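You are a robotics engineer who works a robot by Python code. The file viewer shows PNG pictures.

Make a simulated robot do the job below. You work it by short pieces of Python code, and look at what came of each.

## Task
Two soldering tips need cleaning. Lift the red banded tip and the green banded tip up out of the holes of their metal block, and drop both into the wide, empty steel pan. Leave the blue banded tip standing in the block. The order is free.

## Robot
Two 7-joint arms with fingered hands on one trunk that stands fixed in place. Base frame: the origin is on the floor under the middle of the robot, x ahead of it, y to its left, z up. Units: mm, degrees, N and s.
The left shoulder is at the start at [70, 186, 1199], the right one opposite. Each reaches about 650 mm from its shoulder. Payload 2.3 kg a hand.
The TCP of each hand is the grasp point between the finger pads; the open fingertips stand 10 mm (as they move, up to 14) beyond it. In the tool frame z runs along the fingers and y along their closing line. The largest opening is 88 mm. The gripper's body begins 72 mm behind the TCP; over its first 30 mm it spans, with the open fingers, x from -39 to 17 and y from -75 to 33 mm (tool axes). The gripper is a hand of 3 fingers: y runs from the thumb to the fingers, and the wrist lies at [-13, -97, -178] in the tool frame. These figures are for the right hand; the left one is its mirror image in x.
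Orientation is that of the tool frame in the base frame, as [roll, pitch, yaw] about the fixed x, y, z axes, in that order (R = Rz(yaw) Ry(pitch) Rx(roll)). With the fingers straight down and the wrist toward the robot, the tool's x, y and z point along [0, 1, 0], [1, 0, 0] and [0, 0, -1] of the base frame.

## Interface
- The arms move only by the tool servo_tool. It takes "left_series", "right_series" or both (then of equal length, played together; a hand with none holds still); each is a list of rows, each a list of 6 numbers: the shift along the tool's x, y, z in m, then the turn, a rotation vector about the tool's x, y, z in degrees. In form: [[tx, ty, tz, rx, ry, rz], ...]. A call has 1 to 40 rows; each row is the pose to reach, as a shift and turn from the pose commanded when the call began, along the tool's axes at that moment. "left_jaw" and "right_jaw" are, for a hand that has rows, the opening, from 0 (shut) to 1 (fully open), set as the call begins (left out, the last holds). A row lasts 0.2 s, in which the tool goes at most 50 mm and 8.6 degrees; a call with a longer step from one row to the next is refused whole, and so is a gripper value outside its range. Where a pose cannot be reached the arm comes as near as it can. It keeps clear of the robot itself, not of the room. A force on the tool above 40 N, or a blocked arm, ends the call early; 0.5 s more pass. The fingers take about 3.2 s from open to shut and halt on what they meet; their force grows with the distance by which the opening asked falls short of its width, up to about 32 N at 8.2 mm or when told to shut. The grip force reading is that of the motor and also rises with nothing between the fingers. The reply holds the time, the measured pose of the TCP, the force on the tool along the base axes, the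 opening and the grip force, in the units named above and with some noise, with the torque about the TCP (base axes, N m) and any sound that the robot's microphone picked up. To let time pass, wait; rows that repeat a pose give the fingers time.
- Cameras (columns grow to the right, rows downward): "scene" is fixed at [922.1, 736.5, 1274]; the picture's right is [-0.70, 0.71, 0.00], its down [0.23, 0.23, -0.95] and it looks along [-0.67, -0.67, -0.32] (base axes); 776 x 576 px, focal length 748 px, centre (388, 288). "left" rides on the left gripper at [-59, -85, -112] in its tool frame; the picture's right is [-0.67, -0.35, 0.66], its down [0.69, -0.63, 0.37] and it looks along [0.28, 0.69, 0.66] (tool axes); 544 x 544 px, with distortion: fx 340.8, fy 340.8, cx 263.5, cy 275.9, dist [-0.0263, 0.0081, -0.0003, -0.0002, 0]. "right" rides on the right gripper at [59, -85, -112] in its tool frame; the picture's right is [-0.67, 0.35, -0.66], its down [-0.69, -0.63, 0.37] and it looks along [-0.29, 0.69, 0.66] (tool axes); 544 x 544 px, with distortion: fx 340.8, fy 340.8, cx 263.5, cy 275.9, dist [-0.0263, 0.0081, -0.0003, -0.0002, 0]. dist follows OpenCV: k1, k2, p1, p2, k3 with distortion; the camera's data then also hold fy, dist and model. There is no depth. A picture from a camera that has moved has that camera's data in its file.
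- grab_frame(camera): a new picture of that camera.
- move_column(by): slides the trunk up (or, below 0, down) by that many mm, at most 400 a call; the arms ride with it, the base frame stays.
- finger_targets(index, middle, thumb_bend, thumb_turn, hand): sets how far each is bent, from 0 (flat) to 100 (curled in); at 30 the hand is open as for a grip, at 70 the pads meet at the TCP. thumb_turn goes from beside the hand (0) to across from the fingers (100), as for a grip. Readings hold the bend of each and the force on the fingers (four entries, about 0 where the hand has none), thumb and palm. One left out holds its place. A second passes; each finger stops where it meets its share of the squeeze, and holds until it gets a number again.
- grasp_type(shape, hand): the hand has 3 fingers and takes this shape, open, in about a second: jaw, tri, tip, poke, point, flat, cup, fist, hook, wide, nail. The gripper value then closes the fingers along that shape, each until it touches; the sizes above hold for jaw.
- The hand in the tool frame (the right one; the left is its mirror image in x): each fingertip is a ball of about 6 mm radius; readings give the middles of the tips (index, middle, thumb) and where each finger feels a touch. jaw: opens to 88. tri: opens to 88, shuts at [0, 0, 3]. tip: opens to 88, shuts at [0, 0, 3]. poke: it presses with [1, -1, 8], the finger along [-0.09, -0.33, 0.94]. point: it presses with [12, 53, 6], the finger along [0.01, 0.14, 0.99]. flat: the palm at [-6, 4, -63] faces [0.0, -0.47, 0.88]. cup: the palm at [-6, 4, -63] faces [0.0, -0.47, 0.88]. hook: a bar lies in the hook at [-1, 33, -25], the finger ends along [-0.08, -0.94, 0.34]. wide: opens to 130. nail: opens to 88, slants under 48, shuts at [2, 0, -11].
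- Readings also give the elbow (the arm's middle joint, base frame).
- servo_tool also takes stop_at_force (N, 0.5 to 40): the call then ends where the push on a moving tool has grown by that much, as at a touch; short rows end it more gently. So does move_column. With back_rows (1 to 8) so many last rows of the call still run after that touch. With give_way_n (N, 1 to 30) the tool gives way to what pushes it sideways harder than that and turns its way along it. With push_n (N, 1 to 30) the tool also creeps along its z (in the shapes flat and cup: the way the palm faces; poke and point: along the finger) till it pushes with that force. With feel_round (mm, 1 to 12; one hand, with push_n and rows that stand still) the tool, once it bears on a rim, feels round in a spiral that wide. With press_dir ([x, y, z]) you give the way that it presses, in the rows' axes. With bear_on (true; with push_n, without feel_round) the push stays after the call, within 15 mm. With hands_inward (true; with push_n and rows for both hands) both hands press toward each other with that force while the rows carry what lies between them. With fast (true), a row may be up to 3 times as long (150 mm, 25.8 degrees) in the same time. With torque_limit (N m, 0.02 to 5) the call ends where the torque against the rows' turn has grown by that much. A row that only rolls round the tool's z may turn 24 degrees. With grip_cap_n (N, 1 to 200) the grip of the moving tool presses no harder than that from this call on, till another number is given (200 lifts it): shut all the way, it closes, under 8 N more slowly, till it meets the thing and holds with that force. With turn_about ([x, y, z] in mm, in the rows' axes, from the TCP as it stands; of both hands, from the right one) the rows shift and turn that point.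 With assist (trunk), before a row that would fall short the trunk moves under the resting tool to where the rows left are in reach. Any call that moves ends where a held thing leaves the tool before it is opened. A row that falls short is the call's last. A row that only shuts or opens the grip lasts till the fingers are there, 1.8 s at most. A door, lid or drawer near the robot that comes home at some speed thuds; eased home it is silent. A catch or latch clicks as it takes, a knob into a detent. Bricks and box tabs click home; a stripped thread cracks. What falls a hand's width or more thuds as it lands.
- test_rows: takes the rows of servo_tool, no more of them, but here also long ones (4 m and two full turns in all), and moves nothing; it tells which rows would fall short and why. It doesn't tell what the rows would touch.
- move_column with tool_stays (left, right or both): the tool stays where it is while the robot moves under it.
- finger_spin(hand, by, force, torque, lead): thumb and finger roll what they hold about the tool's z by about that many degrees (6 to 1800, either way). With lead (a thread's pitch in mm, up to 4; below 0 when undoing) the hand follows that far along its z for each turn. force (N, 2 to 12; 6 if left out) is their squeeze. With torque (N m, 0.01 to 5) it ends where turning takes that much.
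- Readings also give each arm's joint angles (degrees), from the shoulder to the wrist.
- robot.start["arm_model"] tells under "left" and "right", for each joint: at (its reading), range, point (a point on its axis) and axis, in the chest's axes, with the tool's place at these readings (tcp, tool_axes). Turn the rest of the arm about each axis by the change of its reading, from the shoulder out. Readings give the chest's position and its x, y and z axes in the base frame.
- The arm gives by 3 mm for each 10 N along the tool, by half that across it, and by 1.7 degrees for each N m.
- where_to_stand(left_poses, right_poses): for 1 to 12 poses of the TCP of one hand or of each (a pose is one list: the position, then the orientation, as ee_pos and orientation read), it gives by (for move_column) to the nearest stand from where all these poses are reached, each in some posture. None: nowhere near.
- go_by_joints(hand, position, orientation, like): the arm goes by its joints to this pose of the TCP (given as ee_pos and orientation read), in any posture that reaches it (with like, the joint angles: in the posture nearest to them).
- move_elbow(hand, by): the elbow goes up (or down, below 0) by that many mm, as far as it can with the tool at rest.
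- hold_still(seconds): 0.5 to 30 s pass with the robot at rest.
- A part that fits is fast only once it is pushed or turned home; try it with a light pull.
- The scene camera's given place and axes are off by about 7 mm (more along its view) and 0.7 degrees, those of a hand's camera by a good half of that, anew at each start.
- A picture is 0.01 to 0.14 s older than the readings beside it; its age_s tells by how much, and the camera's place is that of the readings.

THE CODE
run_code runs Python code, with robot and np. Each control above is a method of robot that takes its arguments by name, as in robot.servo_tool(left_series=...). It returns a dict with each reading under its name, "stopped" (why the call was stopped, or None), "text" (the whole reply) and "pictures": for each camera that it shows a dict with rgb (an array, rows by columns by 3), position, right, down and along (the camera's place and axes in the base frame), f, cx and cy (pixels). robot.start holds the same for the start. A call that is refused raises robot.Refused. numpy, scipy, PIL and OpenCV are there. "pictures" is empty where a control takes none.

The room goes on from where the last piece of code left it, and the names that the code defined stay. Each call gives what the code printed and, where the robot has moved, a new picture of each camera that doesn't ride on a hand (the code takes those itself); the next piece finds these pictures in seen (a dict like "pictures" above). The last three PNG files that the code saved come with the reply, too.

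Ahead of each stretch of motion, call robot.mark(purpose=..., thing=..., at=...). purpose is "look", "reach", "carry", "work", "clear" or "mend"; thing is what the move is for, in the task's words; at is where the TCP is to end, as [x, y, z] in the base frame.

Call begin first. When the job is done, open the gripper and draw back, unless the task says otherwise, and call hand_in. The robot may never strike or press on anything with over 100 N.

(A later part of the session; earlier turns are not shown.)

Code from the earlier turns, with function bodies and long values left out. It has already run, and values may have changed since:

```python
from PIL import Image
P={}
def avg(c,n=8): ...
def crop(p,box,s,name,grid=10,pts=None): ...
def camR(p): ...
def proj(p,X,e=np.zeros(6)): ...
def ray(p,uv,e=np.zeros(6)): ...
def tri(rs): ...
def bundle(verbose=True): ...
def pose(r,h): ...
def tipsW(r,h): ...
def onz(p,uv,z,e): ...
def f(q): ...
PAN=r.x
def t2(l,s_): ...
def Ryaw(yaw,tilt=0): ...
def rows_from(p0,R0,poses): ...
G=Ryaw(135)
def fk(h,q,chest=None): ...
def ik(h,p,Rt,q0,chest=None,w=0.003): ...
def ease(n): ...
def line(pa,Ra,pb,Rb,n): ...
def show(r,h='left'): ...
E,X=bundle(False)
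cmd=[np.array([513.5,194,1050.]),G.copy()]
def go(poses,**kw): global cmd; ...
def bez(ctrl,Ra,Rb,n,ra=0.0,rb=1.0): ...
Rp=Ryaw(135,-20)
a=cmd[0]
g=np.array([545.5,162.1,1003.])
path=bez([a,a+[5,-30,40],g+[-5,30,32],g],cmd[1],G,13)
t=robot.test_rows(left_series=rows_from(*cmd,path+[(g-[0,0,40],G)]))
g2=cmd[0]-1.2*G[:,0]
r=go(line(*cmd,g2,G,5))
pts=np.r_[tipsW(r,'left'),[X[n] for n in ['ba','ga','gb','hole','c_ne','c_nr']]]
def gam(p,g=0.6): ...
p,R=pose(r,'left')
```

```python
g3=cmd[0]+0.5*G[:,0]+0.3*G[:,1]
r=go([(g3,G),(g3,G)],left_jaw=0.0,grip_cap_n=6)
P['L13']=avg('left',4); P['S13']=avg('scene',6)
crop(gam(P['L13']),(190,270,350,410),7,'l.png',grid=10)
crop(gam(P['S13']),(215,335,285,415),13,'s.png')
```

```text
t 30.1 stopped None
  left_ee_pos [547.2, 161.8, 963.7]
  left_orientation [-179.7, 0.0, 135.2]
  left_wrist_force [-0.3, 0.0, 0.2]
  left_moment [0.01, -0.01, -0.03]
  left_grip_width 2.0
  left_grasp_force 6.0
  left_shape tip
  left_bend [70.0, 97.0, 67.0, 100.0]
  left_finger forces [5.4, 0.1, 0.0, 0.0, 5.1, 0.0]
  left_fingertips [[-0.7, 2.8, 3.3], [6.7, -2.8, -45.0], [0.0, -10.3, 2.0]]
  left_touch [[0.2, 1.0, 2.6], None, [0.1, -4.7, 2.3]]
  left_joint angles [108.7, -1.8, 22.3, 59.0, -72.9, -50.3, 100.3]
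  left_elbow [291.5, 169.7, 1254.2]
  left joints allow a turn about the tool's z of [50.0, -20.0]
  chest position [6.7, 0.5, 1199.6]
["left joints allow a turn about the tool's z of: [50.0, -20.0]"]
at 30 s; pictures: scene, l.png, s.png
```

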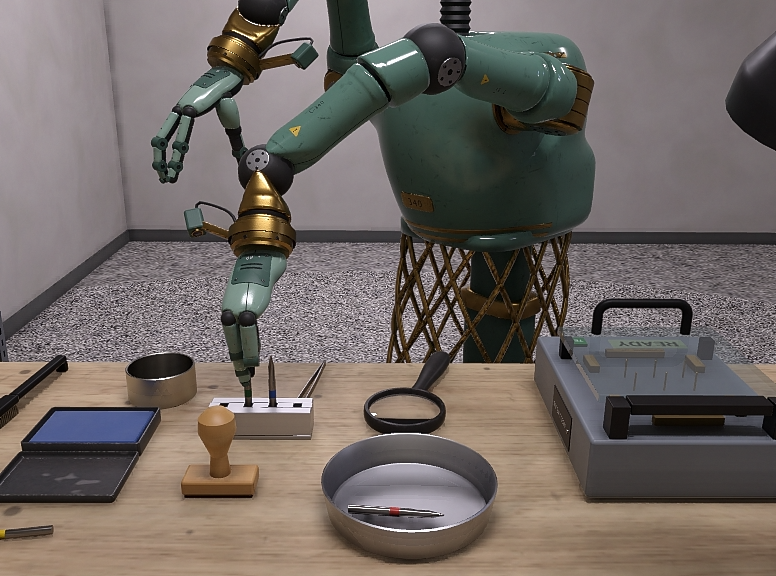

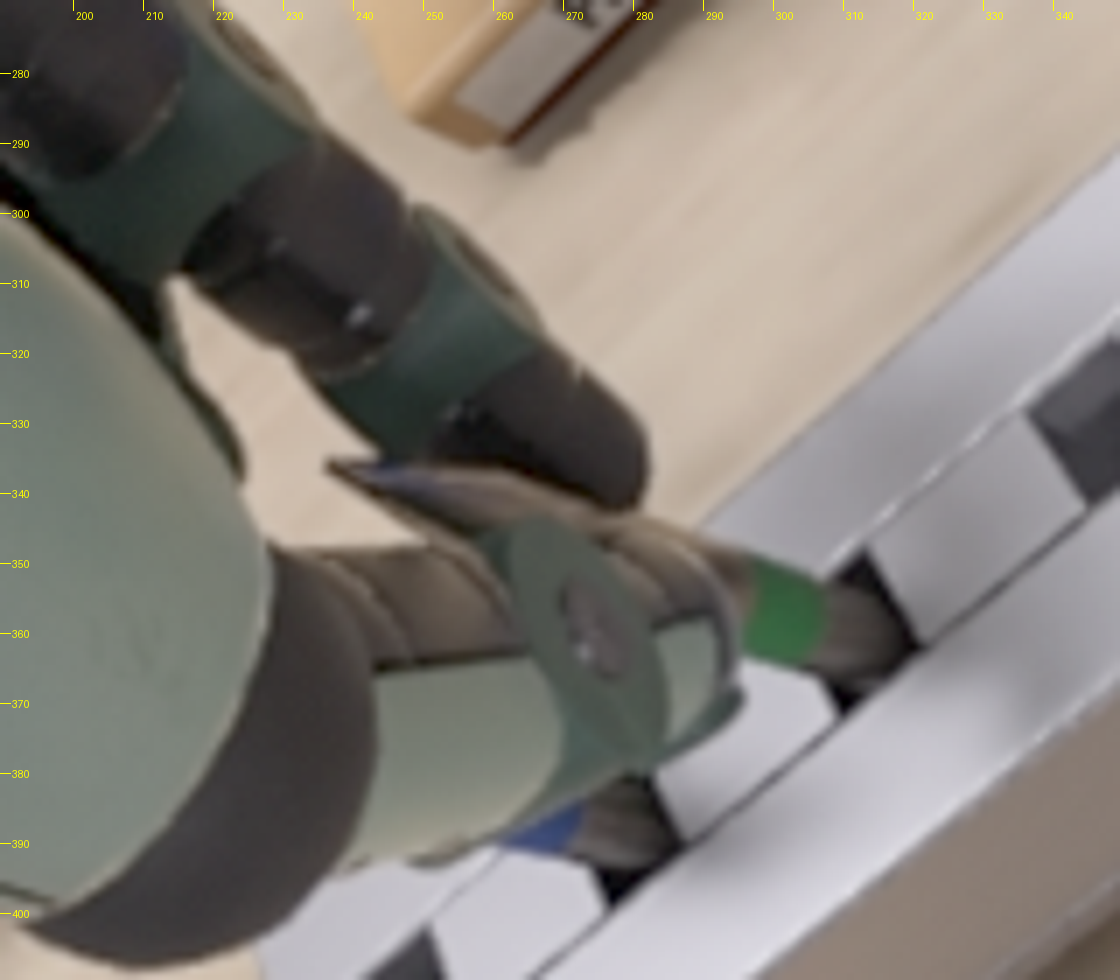

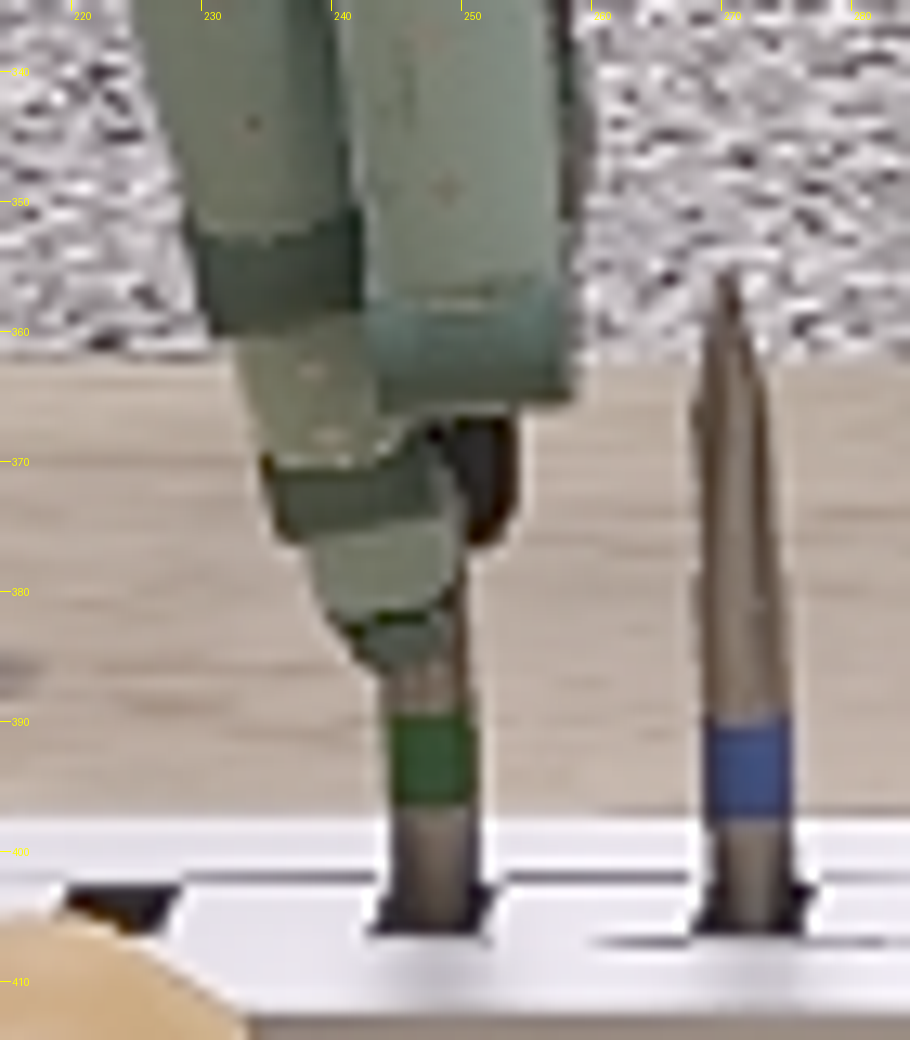

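```python
robot.mark(purpose='carry',thing='green banded tip',at=[524,341,961])
r=go(line(*cmd,cmd[0]+[0,0,50],G,7),stop_at_force=6); r14=r
P['L14']=avg('left',3); P['S14']=avg('scene',3)
p,R=pose(r,'left')
pts=np.r_[tipsW(r,'left'),[p+R@[0,-2,58]]]
crop(gam(P['L14']),(190,270,400,440),5,'l.png',grid=10,pts=proj(P['L14'],pts,E['left']))
crop(gam(P['S14']),(205,285,305,415),8,'s.png',pts=proj(P['S14'],pts,E['scene']))
```

```text
t 32.8 stopped None
  left_ee_pos [545.4, 161.9, 1014.4]
  left_orientation [-179.7, 0.0, 135.2]
  left_wrist_force [-0.8, -0.1, -0.5]
  left_moment [-0.01, 0.01, 0.0]
  left_grip_width 1.8
  left_grasp_force 6.3
  left_shape tip
  left_bend [70.0, 100.0, 67.0, 100.0]
  left_finger forces [5.1, 0.0, 0.0, 0.1, 5.2, 0.0]
  left_fingertips [[-0.9, 4.8, 3.2], [7.2, -1.9, -49.2], [0.6, -8.7, 2.0]]
  left_touch [[0.7, 0.6, 2.3], None, [0.1, -5.1, 2.6]]
  left_joint angles [116.4, 0.7, 26.3, 61.7, -71.0, -55.7, 95.4]
  left_elbow [281.7, 175.2, 1282.9]
  left joints allow a turn about the tool's z of [100.0, -20.0]
  chest position [7.4, 0.6, 1198.1]
["left joints allow a turn about the tool's z of: [100.0, -20.0]"]
at 33 s; pictures: scene, l.png, s.png
```

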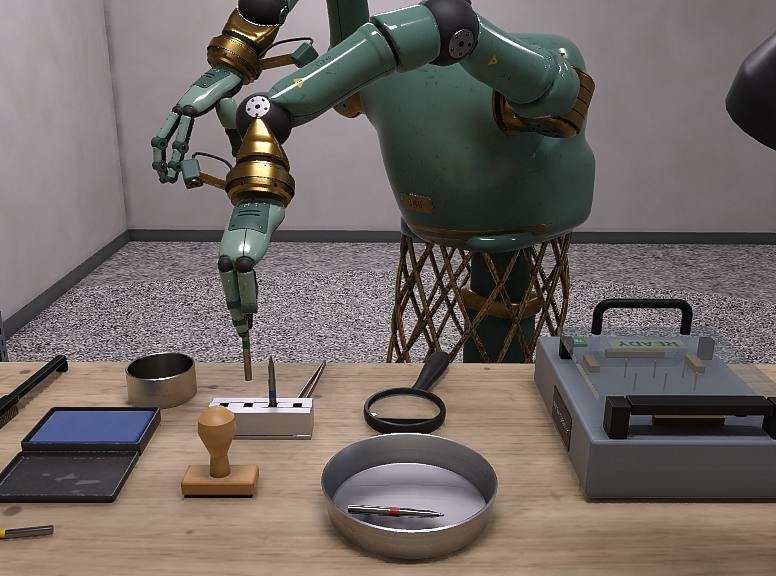

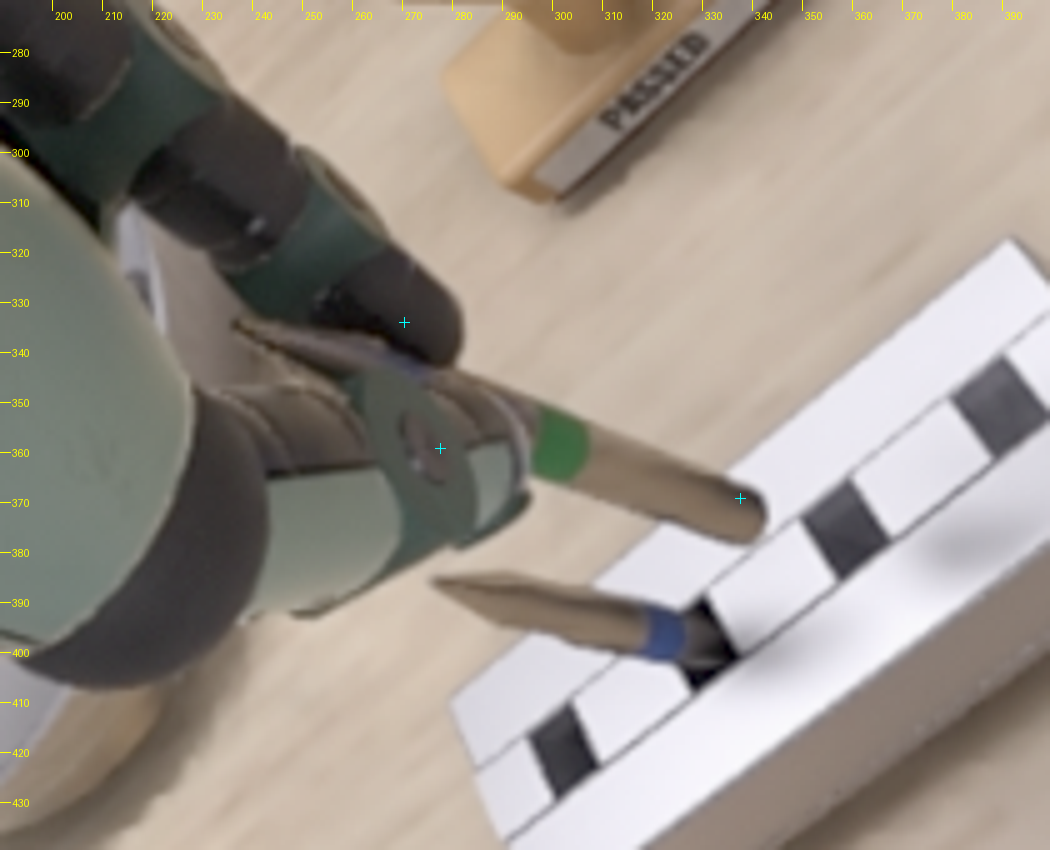

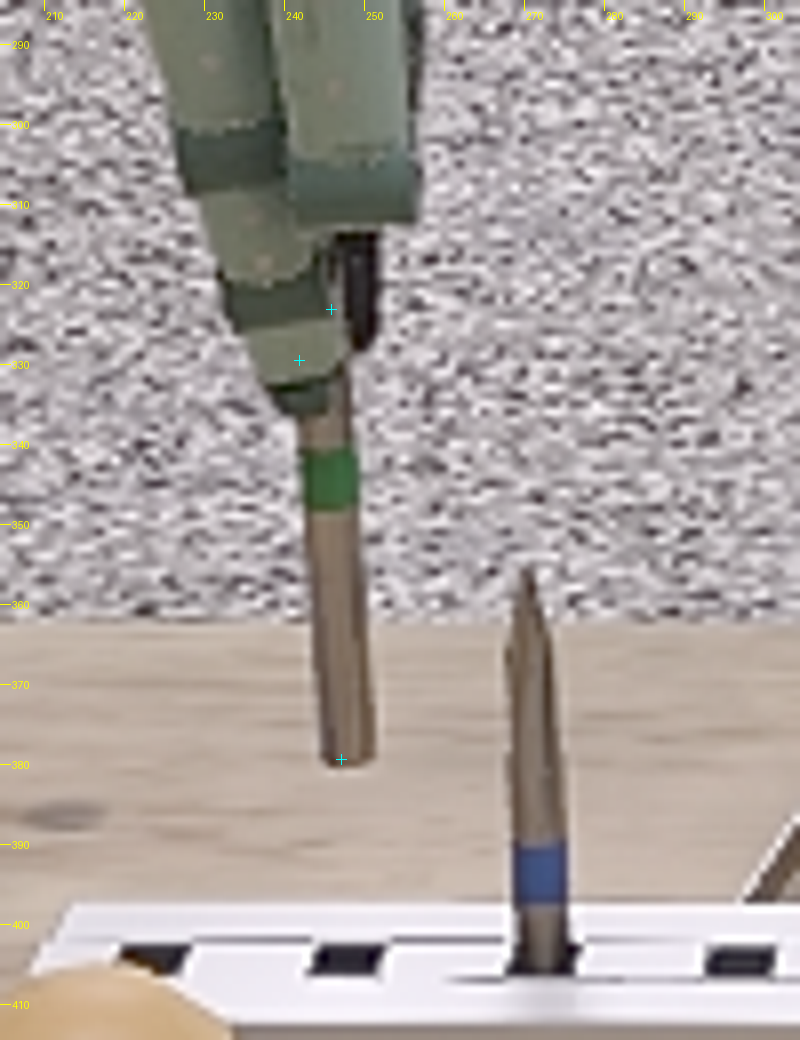

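```python
off=np.array([1,-2.5,58])
butt=np.r_[PAN[:2],910]-28*G[:,0]-14*G[:,1]
pe=butt-Rp@off; print(pe)
a=cmd[0]
path=bez([a,a+[45,45,8],[pe[0]+10,pe[1]+5,1035],[pe[0],pe[1]+3,1012],pe],G,Rp,18,0.5,1.0)
B=np.array([(p+R@off) for p,R in path])
print(np.c_[B,np.linalg.norm(B[:,:2]-X['ba'][:2],axis=1),np.linalg.norm(B[:,:2]-PAN[:2],axis=1)].round(0))
t=robot.test_rows(left_series=rows_from(*cmd,path)); print(t['text'])
if 'every row' in t['text']:
    robot.mark(purpose='carry',thing='green banded tip',at=pe.round(0).tolist())
    r=go(path)
    P['L15']=avg('left',2); P['S15']=avg('scene',2)
    crop(P['L15'],(0,0,544,544),2,'l.png',grid=50)
    crop(P['S15'],(310,380,510,570),5,'s.png')
```

```text
[525.25436475 345.09256085 964.84419215]
[[545. 162. 956.  24. 198.]
 [548. 166. 957.  24. 195.]
 [552. 173. 958.  25. 188.]
 [556. 184. 959.  28. 178.]
 [559. 198. 961.  36. 165.]
 [560. 215. 962.  47. 149.]
 [559. 233. 964.  62. 131.]
 [556. 252. 965.  78. 112.]
 [552. 272. 965.  96.  92.]
 [548. 291. 963. 113.  72.]
 [543. 308. 961. 129.  54.]
 [539. 322. 955. 143.  39.]
 [535. 332. 947. 153.  29.]
 [533. 335. 935. 156.  25.]
 [534. 334. 924. 155.  26.]
 [535. 332. 916. 153.  29.]
 [536. 331. 912. 152.  31.]
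 [537. 330. 910. 151.  31.]]
every row is in reach
left fingertips at the last pose, as now bent (base frame): [[530.0, 347.0, 962.0], [507.0, 360.0, 1008.0], [519.0, 338.0, 963.0]]
t 37.2 stopped None
  left_ee_pos [525.8, 345.5, 964.9]
  left_orientation [-179.8, 20.1, 134.7]
  left_wrist_force [0.6, 0.3, -0.5]
  left_moment [0.02, -0.01, -0.02]
  left_grip_width 0.5
  left_grasp_force 6.0
  left_shape tip
  left_bend [67.0, 100.0, 67.0, 100.0]
  left_finger forces [5.1, 0.0, 0.0, 0.0, 5.0, 0.0]
  left_fingertips [[-1.0, 4.4, 4.1], [7.2, -1.9, -49.2], [-0.1, -8.5, 1.8]]
  left_touch [[0.1, 1.6, 4.0], None, [-0.1, -3.8, 3.8]]
  left_joint angles [119.8, 38.3, 11.5, 80.9, -115.0, -17.1, 121.7]
  left_elbow [238.4, 323.8, 1271.5]
  left joints allow a turn about the tool's z of [70.0, -60.0]
  chest position [6.5, 2.7, 1201.4]
["left joints allow a turn about the tool's z of: [70.0, -60.0]"]
at 37 s; pictures: scene, l.png, s.png
```

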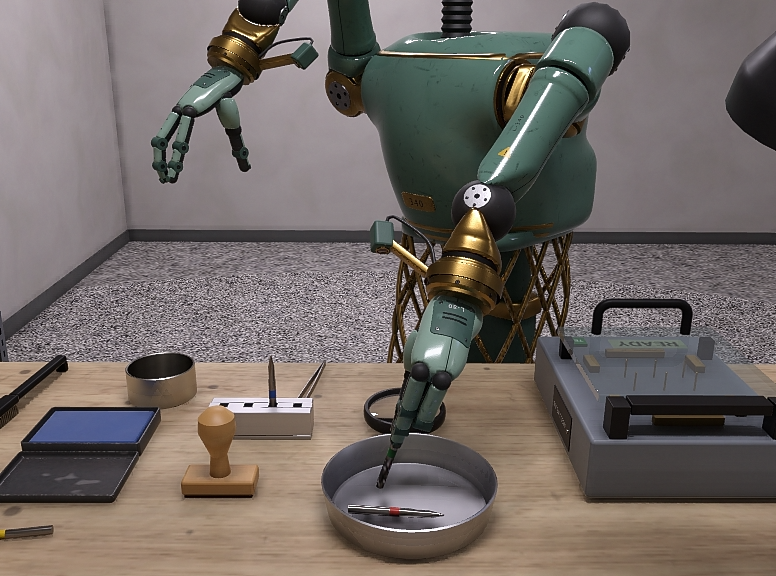

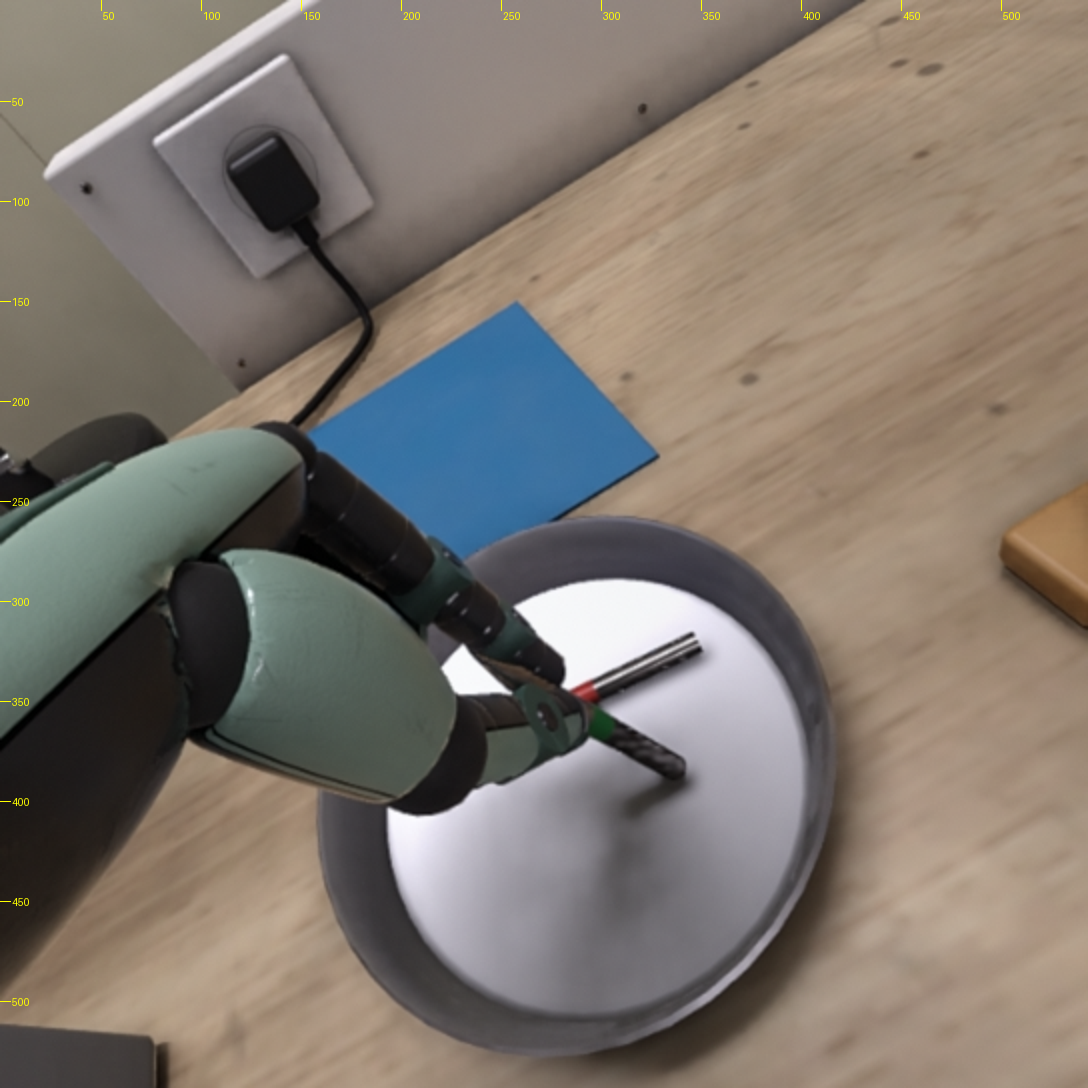

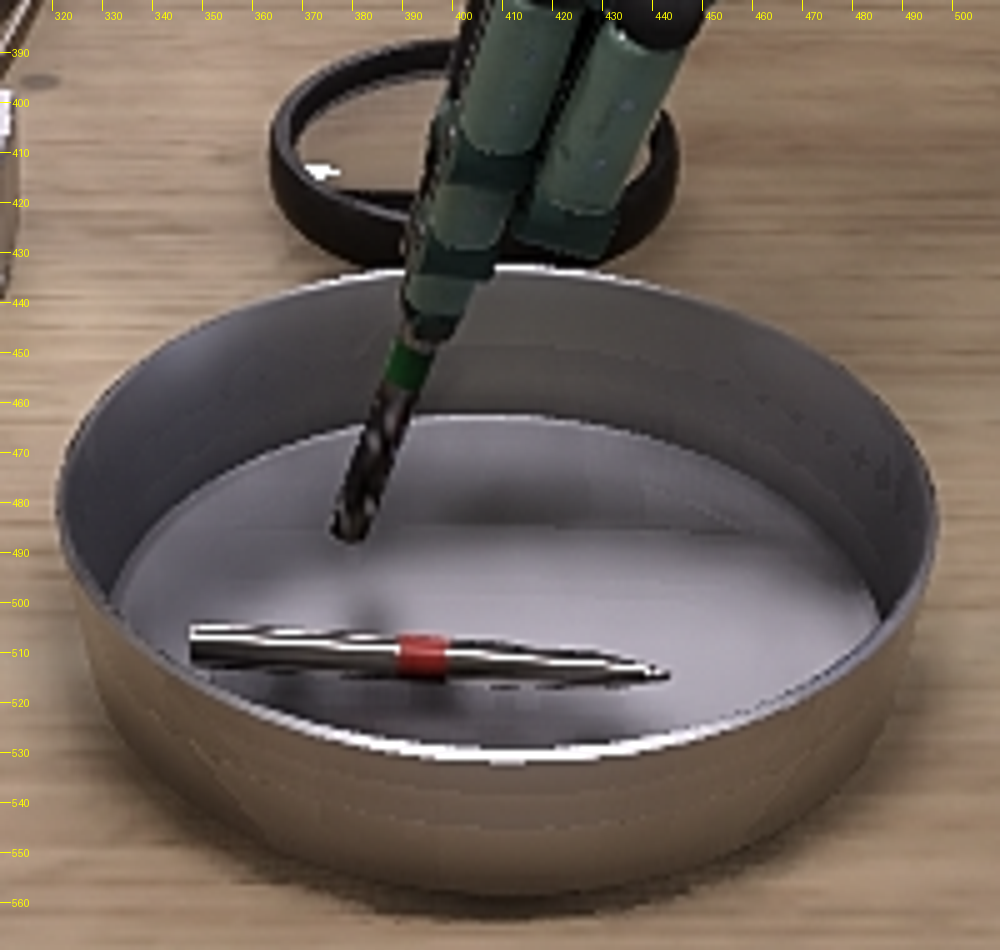

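```python
robot.mark(purpose='clear',thing='green banded tip',at=cmd[0].round(0).tolist())
r=go([(cmd[0],cmd[1])],left_jaw=0.5)
P['L16']=avg('left',2); P['S16']=avg('scene',2)
crop(P['L16'],(0,0,544,544),2,'l.png',grid=50)
crop(P['S16'],(310,380,510,570),5,'s.png')
```

```text
t 38.7 stopped None
  left_ee_pos [524.7, 344.6, 964.9]
  left_orientation [-179.8, 20.1, 134.7]
  left_wrist_force [-0.1, 0.4, 0.0]
  left_mean force [0.07, 0.03, -0.13]
  left_moment [-0.02, -0.02, 0.01]
  left_grip_width 43.6
  left_grasp_force 0.0
  left_shape tip
  left_bend [49.0, 93.0, 51.0, 100.0]
  left_finger forces [0.1, 0.0, 0.1, 0.1, 0.0, 0.1]
  left_fingertips [[0.1, 27.7, 2.8], [6.7, -3.4, -40.0], [-0.3, -28.5, 2.6]]
  left_joint angles [119.8, 38.2, 11.7, 81.0, -115.1, -17.2, 121.9]
  left_elbow [238.4, 323.8, 1271.5]
  left joints allow a turn about the tool's z of [70.0, -60.0]
  chest position [6.4, 2.7, 1201.4]
["left joints allow a turn about the tool's z of: [70.0, -60.0]"]
at 39 s; pictures: scene, l.png, s.png
```

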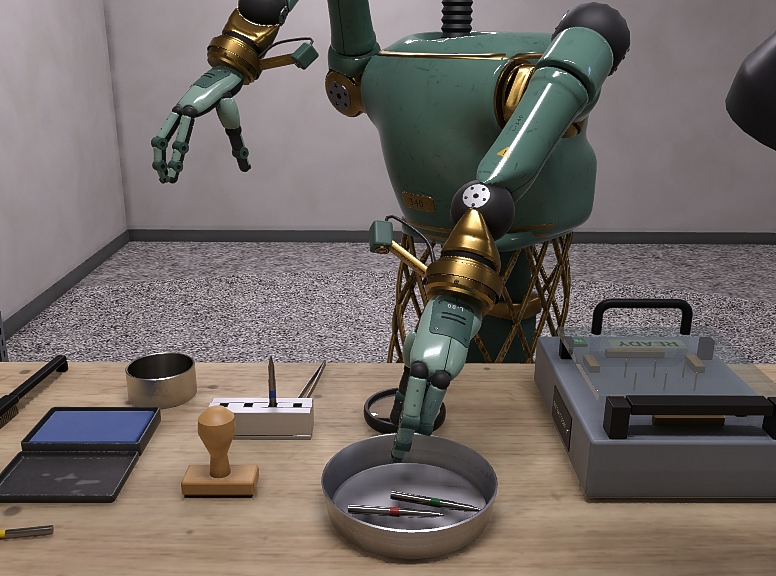

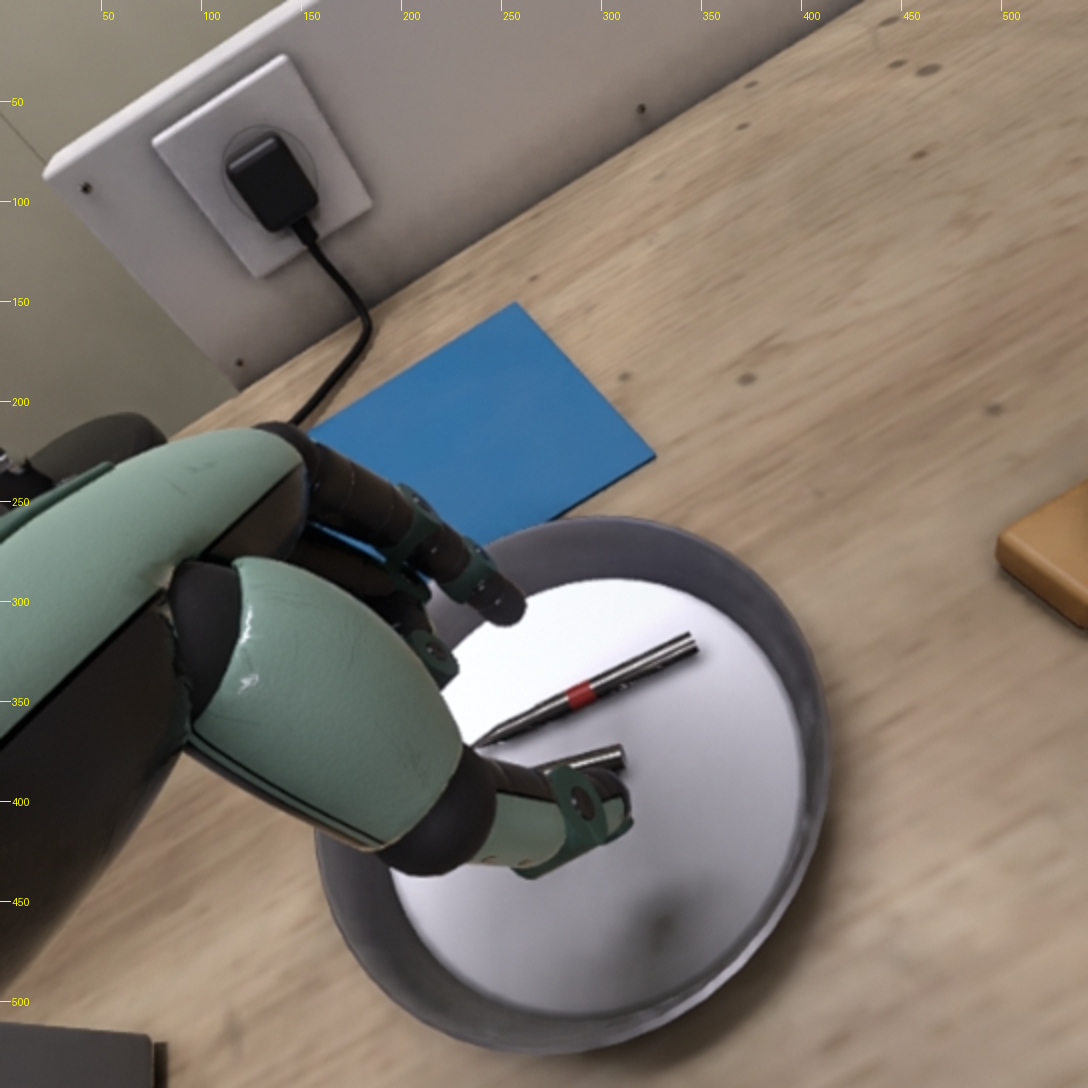

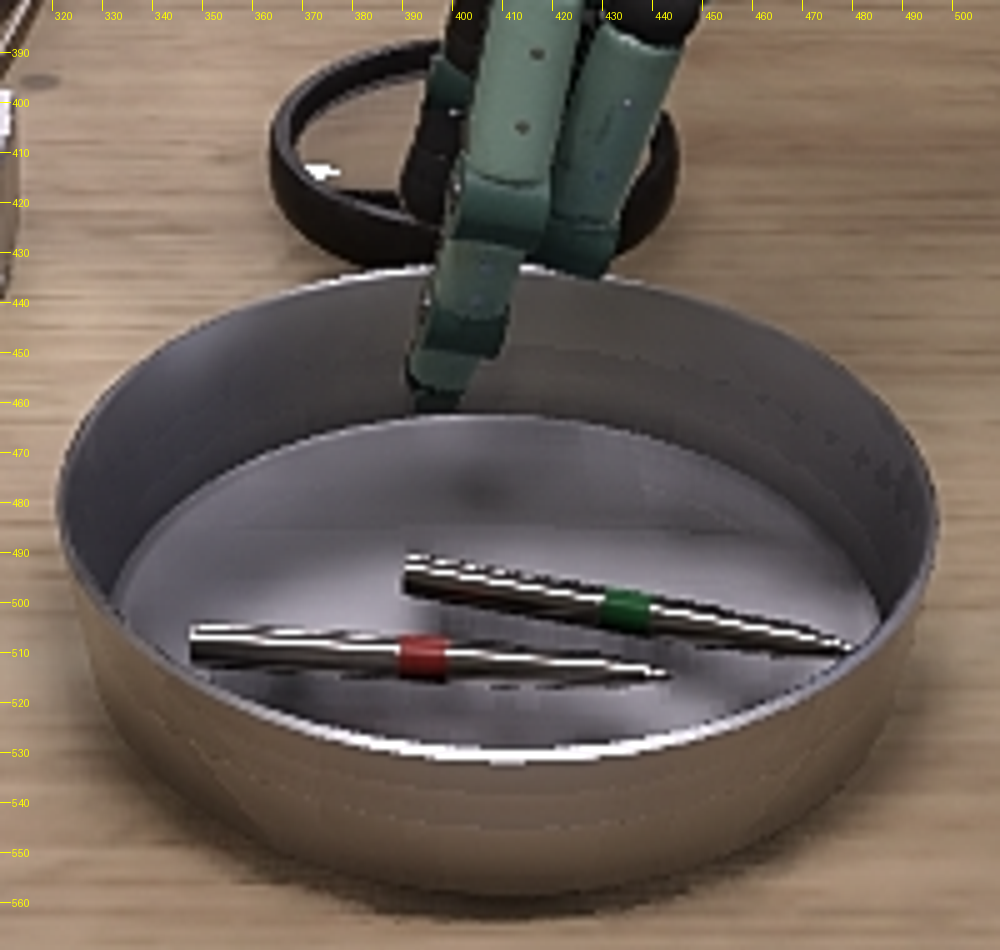

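```python
pe=np.array([495,335,1095.])
path=line(*cmd,pe,Ryaw(135,-10),8)
t=robot.test_rows(left_series=rows_from(*cmd,path)); print(t['text'])
if 'every row' in t['text']:
    robot.mark(purpose='clear',thing='steel pan',at=pe.tolist())
    r=go(path,left_jaw=1.0)
    P['L17']=avg('left',2); P['S17']=avg('scene',4)
    crop(P['L17'],(0,0,544,544),2,'l.png',grid=50)
    Image.fromarray(np.vstack([P['scene']['rgb'][290:],P['S17']['rgb'][290:]])).resize((1552,1144),Image.BICUBIC).save('s.png')
```

```text
every row is in reach
left fingertips at the last pose, as now bent (base frame): [[515.0, 354.0, 1092.0], [483.0, 343.0, 1133.0], [475.0, 315.0, 1093.0]]
t 41.2 stopped None
  left_ee_pos [495.5, 335.6, 1095.4]
  left_orientation [-179.9, 10.2, 135.2]
  left_wrist_force [-0.1, 0.0, -1.2]
  left_moment [0.0, -0.01, 0.01]
  left_grip_width 82.9
  left_grasp_force 0.0
  left_shape tip
  left_bend [30.0, 93.0, 34.0, 98.0]
  left_finger forces [0.0, 0.1, 0.0, 0.1, 0.0, 0.0]
  left_fingertips [[-0.4, 48.7, 2.4], [6.7, -3.4, -40.0], [-0.4, -50.6, 0.6]]
  left_joint angles [147.6, 33.5, 9.0, 89.9, -77.4, -38.9, 83.2]
  left_elbow [190.5, 309.8, 1352.2]
  left joints allow a turn about the tool's z of [90.0, -60.0]
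  chest position [4.5, 2.4, 1198.8]
["left joints allow a turn about the tool's z of: [90.0, -60.0]"]
at 41 s; pictures: scene, l.png, s.png
```

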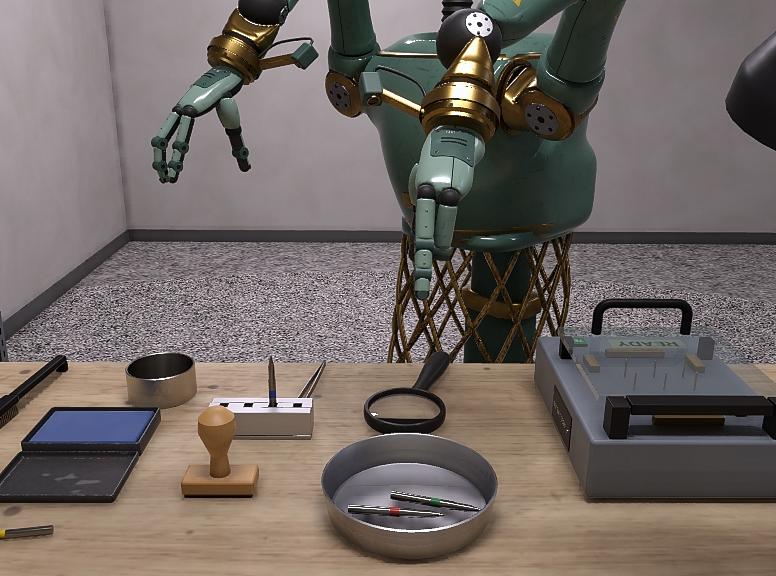

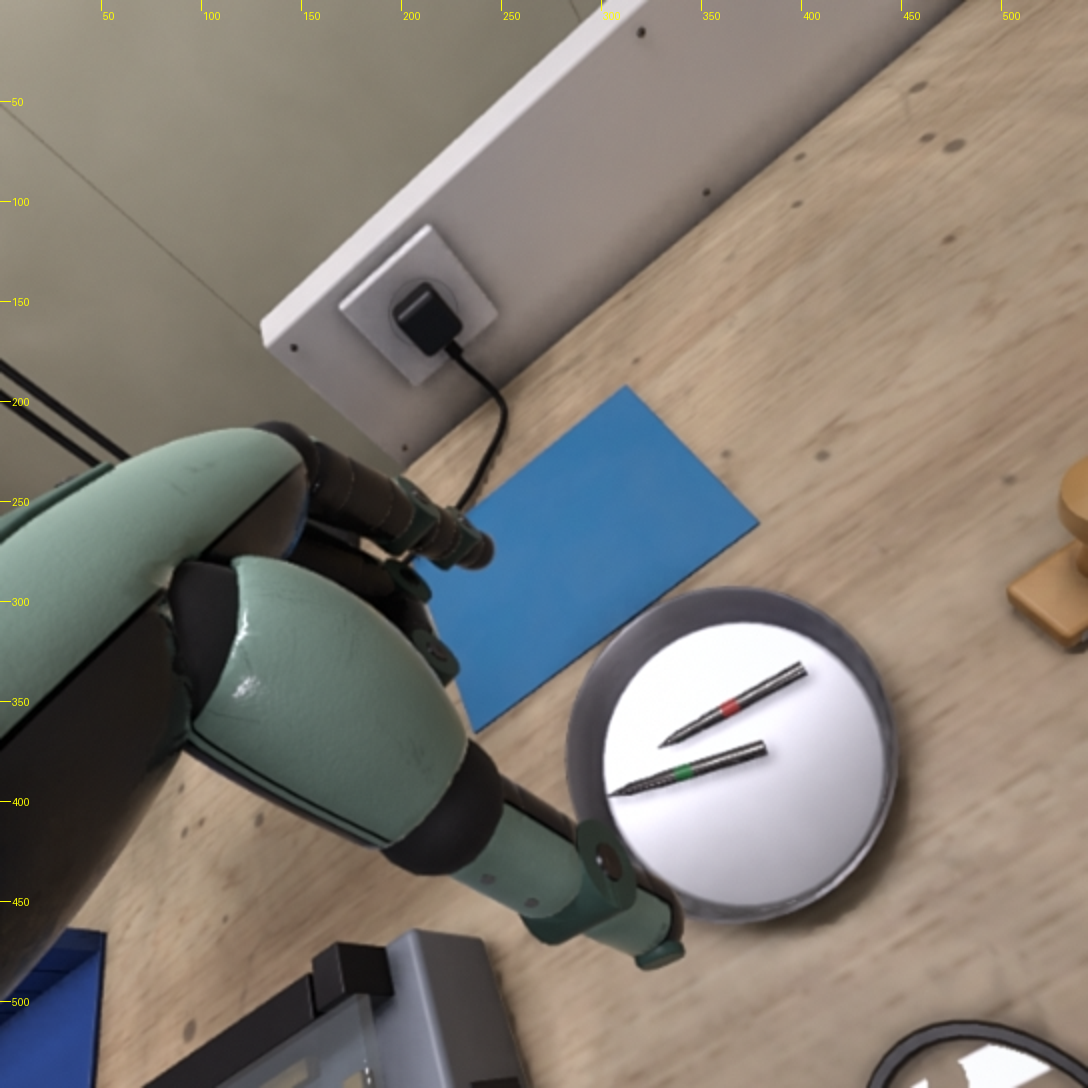

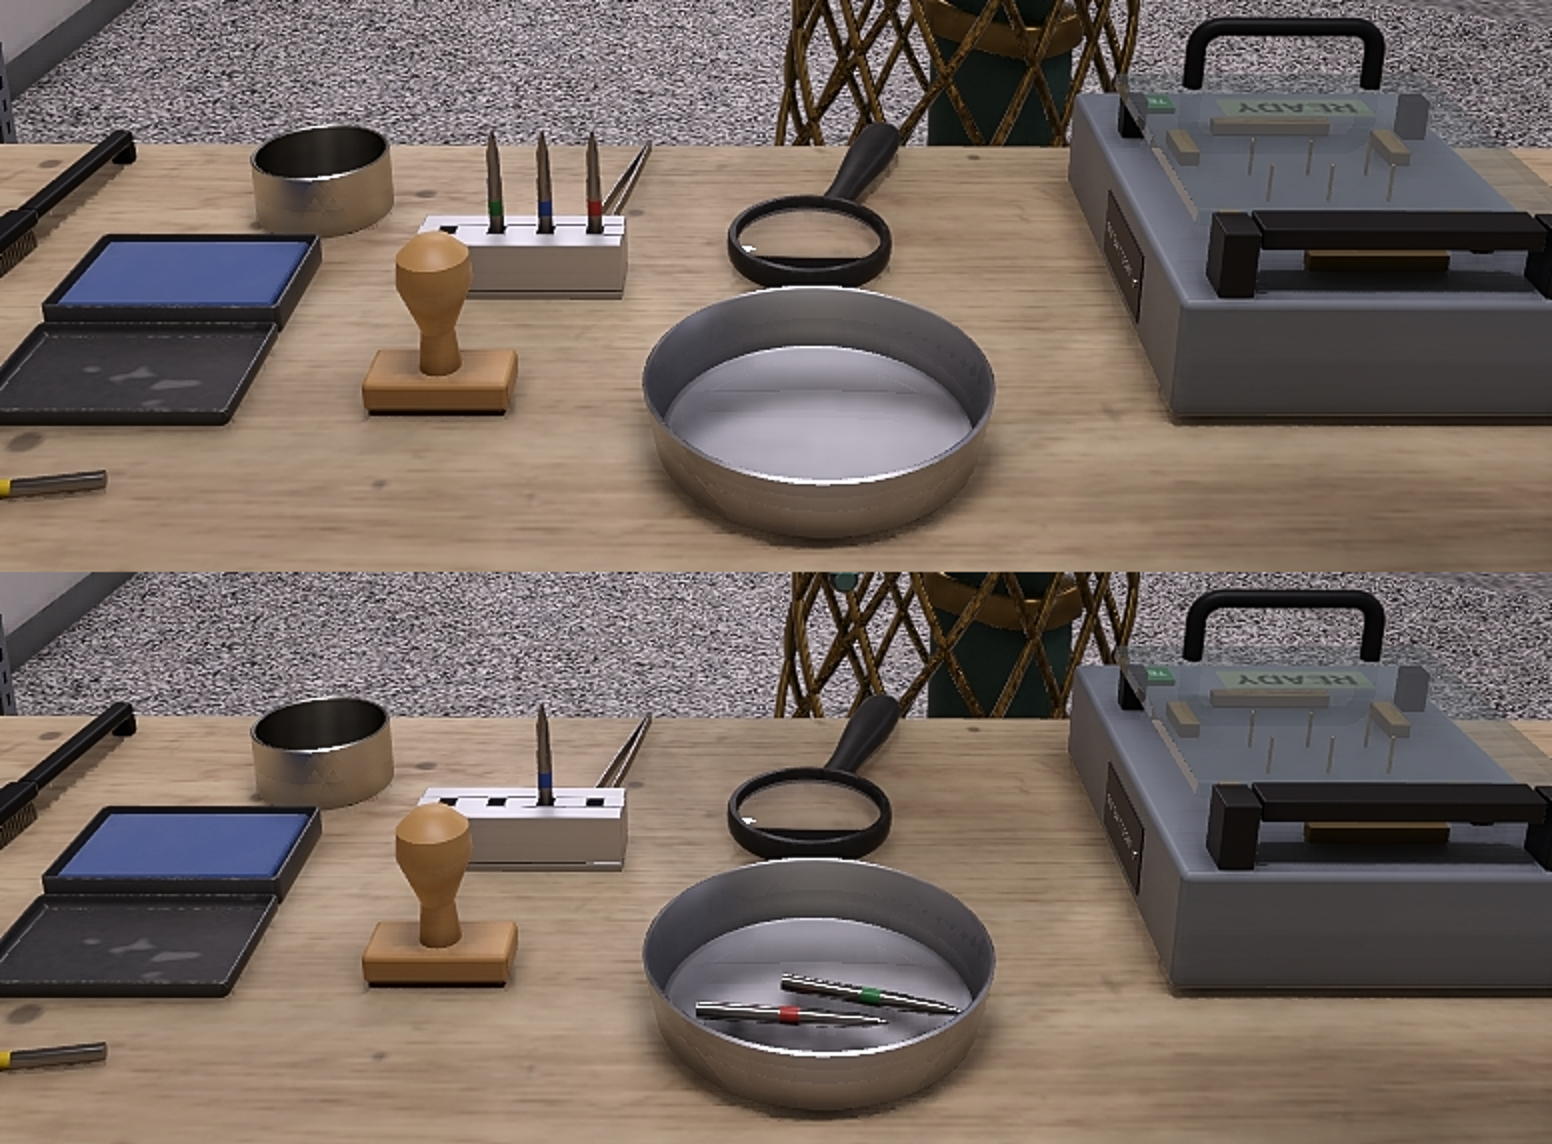

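Request:
hand_in()

```text
Handed in.
```

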